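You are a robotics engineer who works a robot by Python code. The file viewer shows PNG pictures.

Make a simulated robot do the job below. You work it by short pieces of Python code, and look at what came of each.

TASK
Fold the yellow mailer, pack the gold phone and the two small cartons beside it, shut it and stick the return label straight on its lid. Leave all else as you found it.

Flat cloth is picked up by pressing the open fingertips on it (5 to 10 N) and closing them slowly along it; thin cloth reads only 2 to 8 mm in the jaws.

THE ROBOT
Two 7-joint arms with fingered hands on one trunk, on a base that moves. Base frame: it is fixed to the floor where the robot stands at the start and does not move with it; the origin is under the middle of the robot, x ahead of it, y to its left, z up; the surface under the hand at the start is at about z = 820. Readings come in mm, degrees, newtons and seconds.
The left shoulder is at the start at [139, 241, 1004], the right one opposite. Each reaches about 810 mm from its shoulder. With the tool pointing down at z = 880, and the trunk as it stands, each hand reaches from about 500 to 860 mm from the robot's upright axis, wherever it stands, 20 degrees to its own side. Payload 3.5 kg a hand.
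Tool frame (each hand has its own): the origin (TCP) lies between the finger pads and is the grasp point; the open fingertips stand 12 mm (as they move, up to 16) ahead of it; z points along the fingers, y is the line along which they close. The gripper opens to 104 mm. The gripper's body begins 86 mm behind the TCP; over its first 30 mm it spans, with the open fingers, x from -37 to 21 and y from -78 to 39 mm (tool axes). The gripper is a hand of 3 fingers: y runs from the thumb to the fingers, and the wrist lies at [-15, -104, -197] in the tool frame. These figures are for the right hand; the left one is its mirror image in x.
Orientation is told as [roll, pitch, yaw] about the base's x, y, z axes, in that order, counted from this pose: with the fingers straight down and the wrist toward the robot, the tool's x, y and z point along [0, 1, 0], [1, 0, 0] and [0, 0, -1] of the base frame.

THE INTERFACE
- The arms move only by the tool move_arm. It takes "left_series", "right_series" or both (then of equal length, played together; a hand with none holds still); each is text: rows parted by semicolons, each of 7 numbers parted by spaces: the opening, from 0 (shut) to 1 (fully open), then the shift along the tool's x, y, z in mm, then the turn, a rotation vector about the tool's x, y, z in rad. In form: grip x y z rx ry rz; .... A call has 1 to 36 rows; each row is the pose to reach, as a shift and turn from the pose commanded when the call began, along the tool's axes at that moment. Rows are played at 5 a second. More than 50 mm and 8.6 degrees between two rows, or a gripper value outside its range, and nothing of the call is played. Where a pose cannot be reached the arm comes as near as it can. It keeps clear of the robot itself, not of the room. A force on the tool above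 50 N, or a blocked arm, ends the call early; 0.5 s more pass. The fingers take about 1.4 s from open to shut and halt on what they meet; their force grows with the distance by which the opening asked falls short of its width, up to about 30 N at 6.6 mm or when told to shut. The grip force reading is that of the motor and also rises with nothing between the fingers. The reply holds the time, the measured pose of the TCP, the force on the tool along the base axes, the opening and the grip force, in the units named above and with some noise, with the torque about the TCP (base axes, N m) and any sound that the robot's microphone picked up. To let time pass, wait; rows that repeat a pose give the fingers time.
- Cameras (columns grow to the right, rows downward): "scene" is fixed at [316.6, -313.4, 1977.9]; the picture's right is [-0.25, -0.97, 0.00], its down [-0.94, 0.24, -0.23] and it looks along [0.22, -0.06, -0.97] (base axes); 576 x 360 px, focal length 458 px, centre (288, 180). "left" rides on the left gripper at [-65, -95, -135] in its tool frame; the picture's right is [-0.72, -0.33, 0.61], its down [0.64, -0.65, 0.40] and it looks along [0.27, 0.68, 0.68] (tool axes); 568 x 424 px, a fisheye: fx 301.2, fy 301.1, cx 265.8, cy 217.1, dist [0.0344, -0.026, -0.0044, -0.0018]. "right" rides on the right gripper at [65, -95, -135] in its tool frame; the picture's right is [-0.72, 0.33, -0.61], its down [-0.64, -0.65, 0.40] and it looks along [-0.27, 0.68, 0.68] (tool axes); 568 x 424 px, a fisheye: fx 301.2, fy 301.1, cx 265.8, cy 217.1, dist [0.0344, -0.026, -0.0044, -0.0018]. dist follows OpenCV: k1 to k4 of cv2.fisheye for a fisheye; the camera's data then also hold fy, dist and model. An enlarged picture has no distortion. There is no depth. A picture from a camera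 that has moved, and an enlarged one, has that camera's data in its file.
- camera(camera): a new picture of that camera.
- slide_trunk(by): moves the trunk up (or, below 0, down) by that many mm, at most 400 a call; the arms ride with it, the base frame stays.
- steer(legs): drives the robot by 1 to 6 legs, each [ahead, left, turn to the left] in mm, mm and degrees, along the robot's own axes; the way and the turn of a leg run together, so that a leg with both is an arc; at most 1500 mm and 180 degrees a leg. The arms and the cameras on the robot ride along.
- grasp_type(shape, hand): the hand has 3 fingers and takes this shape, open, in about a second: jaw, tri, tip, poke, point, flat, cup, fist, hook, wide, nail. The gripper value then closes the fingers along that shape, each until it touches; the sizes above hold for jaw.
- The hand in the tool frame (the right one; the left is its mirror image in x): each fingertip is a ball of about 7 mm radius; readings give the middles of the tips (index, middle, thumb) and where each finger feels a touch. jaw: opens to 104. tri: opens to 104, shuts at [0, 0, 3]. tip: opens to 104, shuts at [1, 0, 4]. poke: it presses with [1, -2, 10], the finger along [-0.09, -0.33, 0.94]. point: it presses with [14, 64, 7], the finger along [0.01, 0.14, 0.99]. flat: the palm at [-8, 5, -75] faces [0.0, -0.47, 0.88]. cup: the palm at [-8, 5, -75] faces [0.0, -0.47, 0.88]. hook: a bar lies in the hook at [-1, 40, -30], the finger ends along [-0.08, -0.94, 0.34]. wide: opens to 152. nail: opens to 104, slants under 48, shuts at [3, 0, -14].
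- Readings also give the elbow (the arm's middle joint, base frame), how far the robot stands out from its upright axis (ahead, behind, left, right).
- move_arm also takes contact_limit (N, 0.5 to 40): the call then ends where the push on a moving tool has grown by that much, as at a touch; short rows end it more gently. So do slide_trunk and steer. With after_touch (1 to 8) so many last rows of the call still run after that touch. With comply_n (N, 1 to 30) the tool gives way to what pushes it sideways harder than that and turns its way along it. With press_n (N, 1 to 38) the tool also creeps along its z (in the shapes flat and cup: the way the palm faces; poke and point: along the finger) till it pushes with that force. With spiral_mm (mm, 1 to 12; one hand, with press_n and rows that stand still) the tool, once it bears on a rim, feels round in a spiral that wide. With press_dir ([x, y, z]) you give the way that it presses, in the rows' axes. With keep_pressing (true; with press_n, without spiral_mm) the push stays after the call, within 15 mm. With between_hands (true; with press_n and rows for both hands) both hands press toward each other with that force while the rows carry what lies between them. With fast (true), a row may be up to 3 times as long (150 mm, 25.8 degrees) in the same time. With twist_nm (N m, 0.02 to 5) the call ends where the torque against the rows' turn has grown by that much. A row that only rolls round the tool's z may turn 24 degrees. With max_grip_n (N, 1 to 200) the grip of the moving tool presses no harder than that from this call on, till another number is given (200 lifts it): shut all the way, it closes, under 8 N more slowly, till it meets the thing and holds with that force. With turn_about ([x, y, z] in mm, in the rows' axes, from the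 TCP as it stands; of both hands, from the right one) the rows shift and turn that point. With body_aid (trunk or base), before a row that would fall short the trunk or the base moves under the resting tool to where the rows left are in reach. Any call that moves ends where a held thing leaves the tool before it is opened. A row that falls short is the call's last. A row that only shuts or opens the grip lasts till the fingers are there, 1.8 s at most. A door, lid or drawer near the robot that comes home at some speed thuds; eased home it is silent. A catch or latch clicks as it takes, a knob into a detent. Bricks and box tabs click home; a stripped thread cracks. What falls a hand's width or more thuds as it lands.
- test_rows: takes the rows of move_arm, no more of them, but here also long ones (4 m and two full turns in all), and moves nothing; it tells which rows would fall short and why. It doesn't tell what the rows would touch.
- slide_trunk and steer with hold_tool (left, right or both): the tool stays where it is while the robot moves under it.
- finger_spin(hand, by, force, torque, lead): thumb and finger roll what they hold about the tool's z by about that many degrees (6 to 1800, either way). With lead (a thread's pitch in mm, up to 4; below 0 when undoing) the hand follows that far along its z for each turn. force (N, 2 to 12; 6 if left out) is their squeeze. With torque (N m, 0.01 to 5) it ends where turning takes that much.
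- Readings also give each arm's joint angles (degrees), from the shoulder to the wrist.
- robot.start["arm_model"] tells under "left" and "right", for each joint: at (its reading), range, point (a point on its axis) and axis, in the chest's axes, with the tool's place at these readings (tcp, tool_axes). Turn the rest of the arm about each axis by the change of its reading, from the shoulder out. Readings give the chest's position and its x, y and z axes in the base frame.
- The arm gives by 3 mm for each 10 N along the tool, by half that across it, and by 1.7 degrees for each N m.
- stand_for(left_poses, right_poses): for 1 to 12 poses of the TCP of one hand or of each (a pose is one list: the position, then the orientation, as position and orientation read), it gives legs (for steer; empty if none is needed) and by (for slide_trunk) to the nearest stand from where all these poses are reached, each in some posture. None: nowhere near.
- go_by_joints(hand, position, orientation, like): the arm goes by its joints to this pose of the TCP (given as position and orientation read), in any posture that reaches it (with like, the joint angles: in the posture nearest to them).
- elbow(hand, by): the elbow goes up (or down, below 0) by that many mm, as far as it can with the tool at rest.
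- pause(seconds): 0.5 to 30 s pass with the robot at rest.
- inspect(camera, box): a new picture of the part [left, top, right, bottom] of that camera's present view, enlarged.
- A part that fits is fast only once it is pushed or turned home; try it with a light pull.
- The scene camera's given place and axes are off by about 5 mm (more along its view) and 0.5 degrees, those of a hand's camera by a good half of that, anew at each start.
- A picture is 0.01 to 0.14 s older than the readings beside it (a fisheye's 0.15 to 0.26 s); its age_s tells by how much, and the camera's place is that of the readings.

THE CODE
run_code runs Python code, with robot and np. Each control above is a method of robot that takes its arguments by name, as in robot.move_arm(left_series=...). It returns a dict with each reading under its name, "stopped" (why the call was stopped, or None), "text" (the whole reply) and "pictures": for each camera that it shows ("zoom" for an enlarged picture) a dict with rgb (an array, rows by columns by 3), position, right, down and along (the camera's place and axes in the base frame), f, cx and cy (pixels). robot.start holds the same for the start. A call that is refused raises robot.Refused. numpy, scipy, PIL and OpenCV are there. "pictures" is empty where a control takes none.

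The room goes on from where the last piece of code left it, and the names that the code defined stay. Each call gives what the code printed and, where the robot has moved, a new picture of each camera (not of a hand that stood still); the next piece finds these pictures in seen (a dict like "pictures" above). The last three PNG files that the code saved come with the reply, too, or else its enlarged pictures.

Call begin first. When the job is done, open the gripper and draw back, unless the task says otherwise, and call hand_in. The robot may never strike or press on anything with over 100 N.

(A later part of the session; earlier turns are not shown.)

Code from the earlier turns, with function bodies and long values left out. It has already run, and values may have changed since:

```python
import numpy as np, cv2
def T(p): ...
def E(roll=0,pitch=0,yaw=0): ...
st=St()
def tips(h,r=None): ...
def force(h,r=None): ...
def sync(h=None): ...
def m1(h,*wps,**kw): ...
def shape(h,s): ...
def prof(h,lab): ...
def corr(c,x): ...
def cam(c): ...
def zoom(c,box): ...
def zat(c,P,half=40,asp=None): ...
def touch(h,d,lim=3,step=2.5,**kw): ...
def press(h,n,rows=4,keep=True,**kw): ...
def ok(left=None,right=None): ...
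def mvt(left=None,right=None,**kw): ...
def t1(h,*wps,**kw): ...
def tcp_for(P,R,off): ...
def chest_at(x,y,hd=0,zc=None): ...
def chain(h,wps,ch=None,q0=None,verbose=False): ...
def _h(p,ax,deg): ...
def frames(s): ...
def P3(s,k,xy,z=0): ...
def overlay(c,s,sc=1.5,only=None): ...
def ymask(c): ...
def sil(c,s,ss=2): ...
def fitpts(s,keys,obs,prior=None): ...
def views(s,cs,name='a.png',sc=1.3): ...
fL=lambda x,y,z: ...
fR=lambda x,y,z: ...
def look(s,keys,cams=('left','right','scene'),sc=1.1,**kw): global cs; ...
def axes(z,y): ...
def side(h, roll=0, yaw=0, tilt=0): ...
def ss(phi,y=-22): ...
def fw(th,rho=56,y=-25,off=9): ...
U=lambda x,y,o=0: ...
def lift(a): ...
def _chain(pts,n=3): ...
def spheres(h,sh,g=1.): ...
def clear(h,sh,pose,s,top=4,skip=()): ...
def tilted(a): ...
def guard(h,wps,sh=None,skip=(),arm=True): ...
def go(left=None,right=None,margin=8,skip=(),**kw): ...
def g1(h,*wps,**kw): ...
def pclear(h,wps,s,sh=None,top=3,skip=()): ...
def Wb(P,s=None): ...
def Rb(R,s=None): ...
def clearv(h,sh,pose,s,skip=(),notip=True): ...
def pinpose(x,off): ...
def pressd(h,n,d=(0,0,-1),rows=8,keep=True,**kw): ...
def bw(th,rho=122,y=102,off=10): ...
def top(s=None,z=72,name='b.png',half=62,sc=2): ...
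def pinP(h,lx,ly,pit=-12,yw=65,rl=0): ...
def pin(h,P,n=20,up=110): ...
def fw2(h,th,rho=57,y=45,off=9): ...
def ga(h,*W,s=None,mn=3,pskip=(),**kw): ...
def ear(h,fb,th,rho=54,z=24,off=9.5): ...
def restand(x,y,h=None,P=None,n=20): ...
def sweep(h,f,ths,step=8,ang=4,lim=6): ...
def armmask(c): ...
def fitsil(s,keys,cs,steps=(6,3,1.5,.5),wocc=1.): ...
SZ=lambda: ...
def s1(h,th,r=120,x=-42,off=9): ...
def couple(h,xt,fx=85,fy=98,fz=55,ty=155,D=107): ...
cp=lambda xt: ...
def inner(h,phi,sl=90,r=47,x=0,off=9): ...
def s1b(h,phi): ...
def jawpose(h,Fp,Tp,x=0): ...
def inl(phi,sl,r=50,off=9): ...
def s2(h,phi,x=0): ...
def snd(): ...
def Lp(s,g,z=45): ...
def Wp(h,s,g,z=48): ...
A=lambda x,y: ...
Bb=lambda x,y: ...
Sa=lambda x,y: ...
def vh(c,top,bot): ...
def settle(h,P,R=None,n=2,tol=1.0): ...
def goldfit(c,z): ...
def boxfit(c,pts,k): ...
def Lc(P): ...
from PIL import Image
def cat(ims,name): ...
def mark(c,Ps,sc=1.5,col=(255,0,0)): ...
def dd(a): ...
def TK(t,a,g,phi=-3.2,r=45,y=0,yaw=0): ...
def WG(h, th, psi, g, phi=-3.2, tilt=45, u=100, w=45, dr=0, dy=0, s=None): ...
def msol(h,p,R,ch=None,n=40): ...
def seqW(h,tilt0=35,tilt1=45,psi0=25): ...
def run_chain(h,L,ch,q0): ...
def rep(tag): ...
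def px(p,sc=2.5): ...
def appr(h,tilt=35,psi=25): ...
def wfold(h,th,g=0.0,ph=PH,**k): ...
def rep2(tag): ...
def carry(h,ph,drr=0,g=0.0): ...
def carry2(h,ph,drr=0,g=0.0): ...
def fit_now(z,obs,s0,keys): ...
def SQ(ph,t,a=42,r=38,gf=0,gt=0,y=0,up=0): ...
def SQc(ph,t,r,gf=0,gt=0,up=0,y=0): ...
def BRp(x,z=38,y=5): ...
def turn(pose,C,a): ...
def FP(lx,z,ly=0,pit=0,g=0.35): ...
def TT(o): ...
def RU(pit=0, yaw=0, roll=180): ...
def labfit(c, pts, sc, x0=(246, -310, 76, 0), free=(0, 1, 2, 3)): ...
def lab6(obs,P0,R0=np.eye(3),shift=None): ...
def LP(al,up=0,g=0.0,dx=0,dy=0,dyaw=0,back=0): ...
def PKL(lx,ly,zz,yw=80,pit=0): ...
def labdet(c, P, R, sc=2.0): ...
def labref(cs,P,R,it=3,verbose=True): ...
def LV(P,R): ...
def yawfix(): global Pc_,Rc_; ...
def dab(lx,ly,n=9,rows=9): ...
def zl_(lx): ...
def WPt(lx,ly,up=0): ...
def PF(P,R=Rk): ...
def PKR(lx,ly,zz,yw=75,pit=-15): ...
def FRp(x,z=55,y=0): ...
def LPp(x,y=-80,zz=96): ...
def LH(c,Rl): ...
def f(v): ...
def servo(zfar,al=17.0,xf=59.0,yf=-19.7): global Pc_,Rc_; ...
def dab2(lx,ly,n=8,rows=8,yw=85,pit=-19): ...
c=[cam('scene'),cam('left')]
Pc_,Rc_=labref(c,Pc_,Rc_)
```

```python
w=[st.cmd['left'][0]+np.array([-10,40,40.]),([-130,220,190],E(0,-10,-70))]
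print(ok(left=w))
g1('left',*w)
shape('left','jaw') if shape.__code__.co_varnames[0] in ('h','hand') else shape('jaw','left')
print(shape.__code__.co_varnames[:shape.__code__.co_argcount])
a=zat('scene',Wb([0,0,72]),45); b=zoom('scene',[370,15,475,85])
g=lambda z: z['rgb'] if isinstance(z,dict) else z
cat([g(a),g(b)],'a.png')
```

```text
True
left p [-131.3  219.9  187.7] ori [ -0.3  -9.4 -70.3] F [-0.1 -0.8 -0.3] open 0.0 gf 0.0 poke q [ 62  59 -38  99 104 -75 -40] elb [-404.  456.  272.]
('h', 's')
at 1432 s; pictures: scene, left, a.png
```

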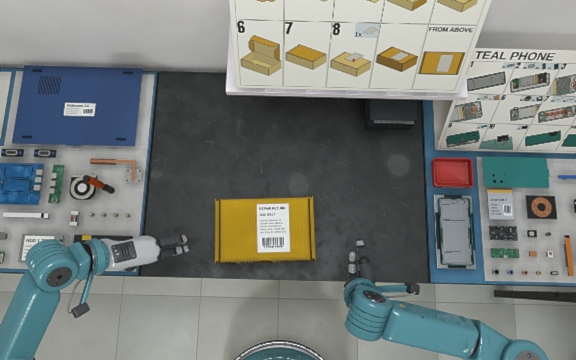

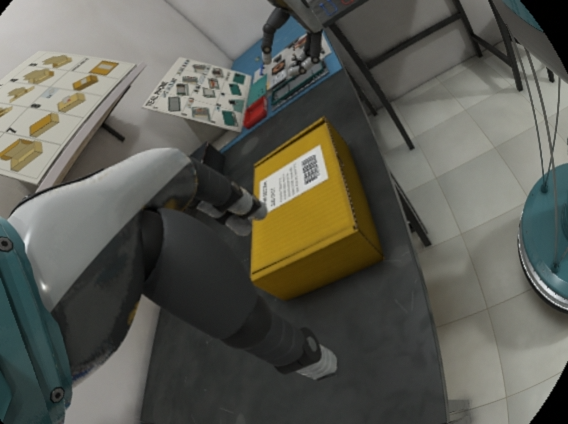

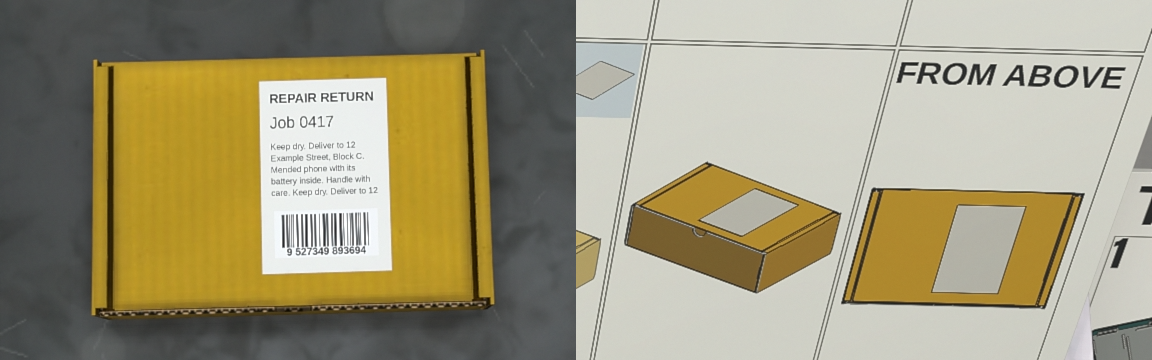

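```python
w=[([-110,-230,185],RU(25,0,130),1.0),([-80,-260,190],RU(40,20,80),1.0),([-120,-240,200],E(0,0,70),1.0)]
okk=ok(right=w); print(okk)
if okk: g1('right',*w)
rep2('rest'); snd()
a=zat('left',Wb([0,0,60]),95); b=zat('right',Wb([0,0,60]),95)
cat([g(a),g(b)],'a.png')
```

```text
True
right p [-119.6 -240.4  200. ] ori [-0.3 -0.1 70. ] F [ 0.1  0.  -0.4] open 97.1 gf 0.0 jaw q [ 82  52 -58  99  99 -76 -27] elb [-358. -501.  310.]
rest l F[ 0.3 -0.2 -1.1] T[0.02 0.   0.01] e[-1.5  0.  -2. ] o98  r F[ 0.1  0.  -0.4] T[ 0.03 -0.02  0.02] e[ 0.4 -0.4  0. ] o97
at 1440 s; pictures: scene, right, a.png
```

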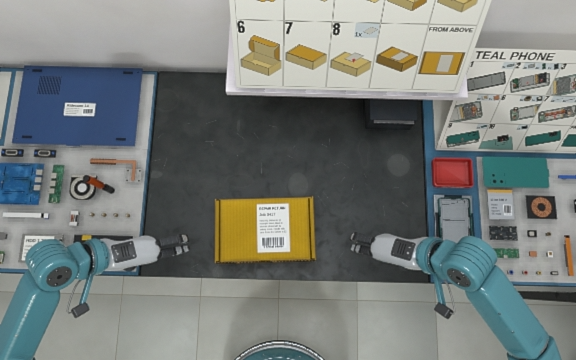

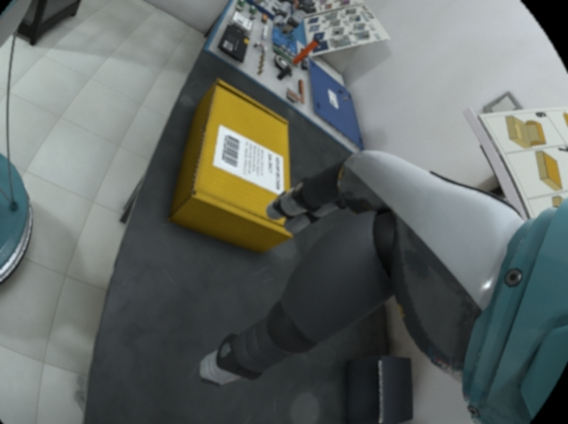

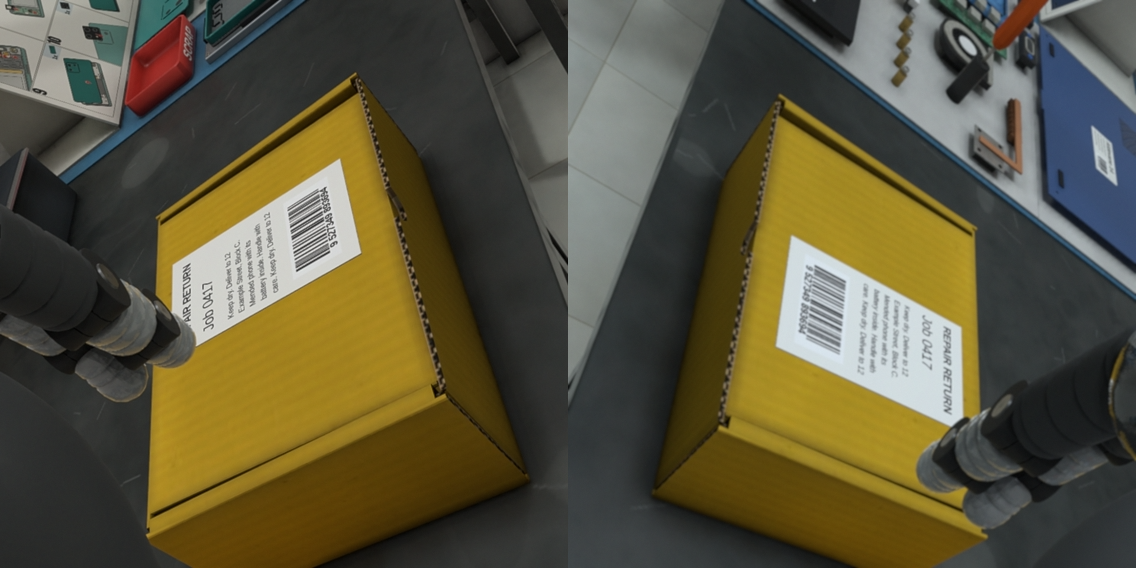

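```python
r=robot.pause(seconds=10); print(r['text'][:900])
s0=robot.start['pictures']['scene']['rgb']; s1=robot.camera(camera='scene')['pictures']['scene']['rgb']
import cv2
d=np.abs(cv2.GaussianBlur(s0,(3,3),0).astype(int)-cv2.GaussianBlur(s1,(3,3),0).astype(int)).max(2)
dd=np.repeat(np.clip(d*3,0,255).astype(np.uint8)[...,None],3,2)
up=lambda i: cv2.resize(i,None,fx=1.6,fy=1.6,interpolation=cv2.INTER_CUBIC)
cat([up(s0),up(s1)],'a.png'); Image.fromarray(up(dd)).save('b.png')
```

```text
time_s: 1452.1
left_position: [429.9, -71.6, 1007.9]
left_orientation: [-0.3, -9.4, -85.7]
left_contact_force: [-0.8, 0.3, 0.3]
left_mean force: [0.01, 0.03, -0.11]
left_ft_torque: [0.03, 0.02, 0.03]
left_opening: 97.8
left_finger_force: 0.1
left_shape: jaw
left_fingertips: [[-5.5, 55.9, 3.9], [11.7, 59.2, 4.1], [-0.1, -60.3, 2.4]]
left_joint angles: [61.7, 59.1, -37.4, 99.1, 104.1, -75.4, -39.4]
left_elbow: [232.6, 228.8, 1091.2]
right_position: [319.8, -519.0, 1020.0]
right_orientation: [-0.5, -0.2, 54.7]
right_contact_force: [0.5, -0.5, 0.0]
right_mean force: [-0.03, -0.01, 0.05]
right_ft_torque: [0.01, 0.0, 0.01]
right_opening: 97.1
right_finger_force: 0.1
right_shape: jaw
right_fingertips: [[5.5, 55.9, 4.0], [-11.1, 58.8, 3.9], [0.2, -59.1, 1.0]]
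right_joint angles: [81.8, 52.1, -58.3, 98.6, 98.7, -76.0, -27.4]
right_elbow: [20.9, -707.5, 1129.9]
trunk travel left (down, up): [-272.
at 1452 s; pictures: scene, a.png, b.png
```

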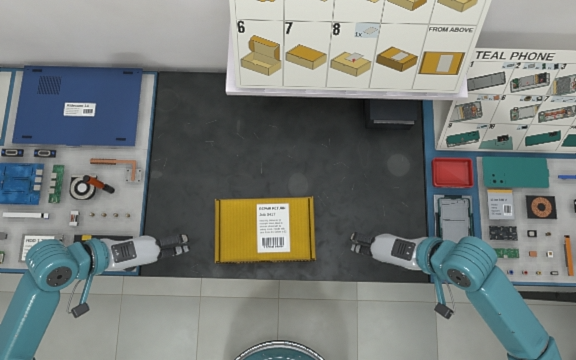

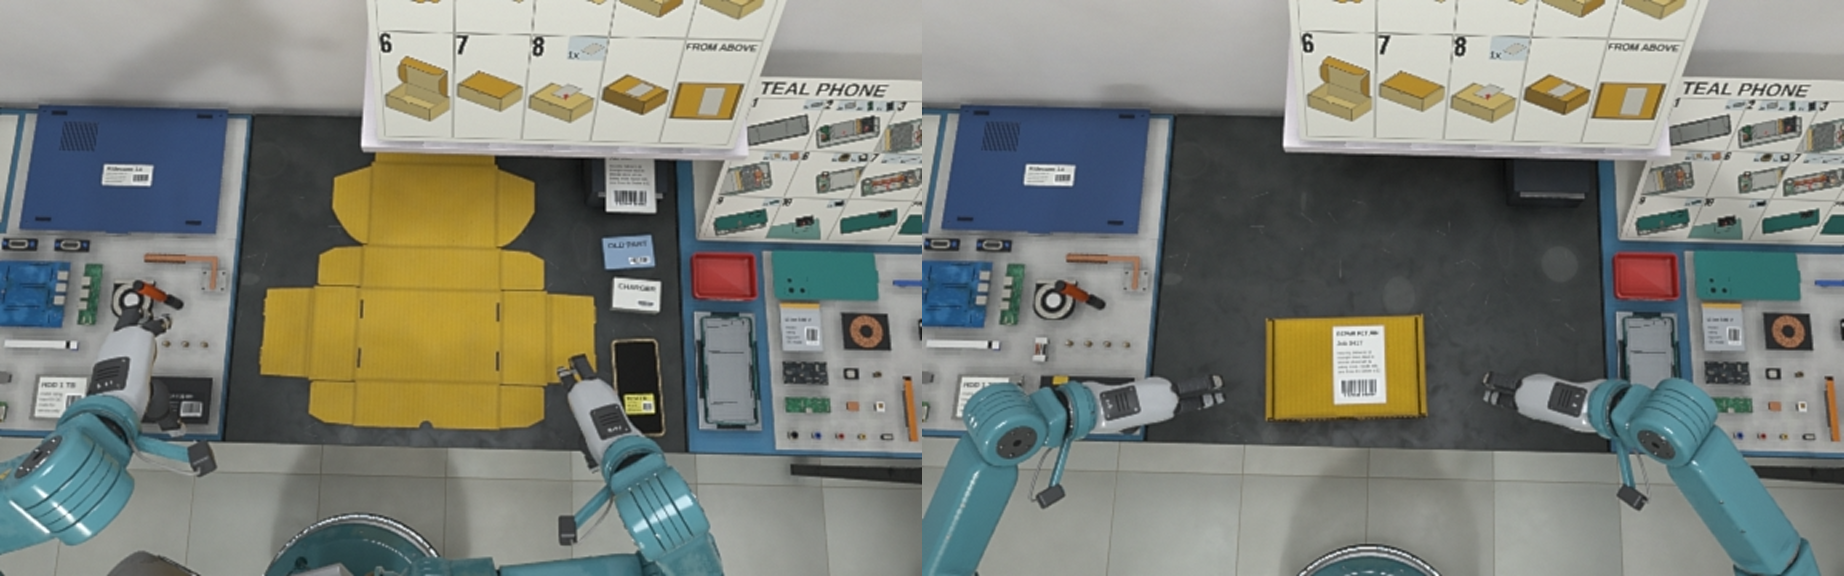

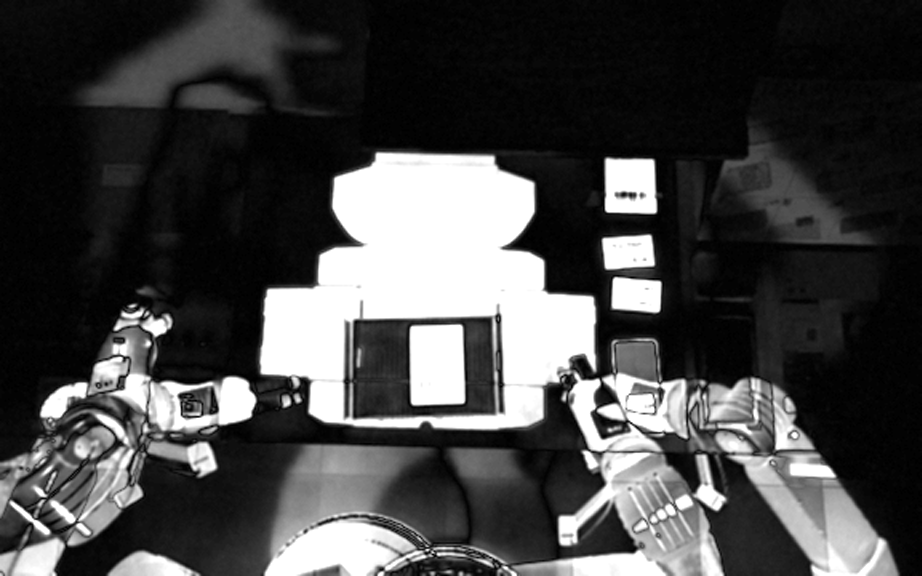

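Request:
hand_in()

```text
Handed in.
```

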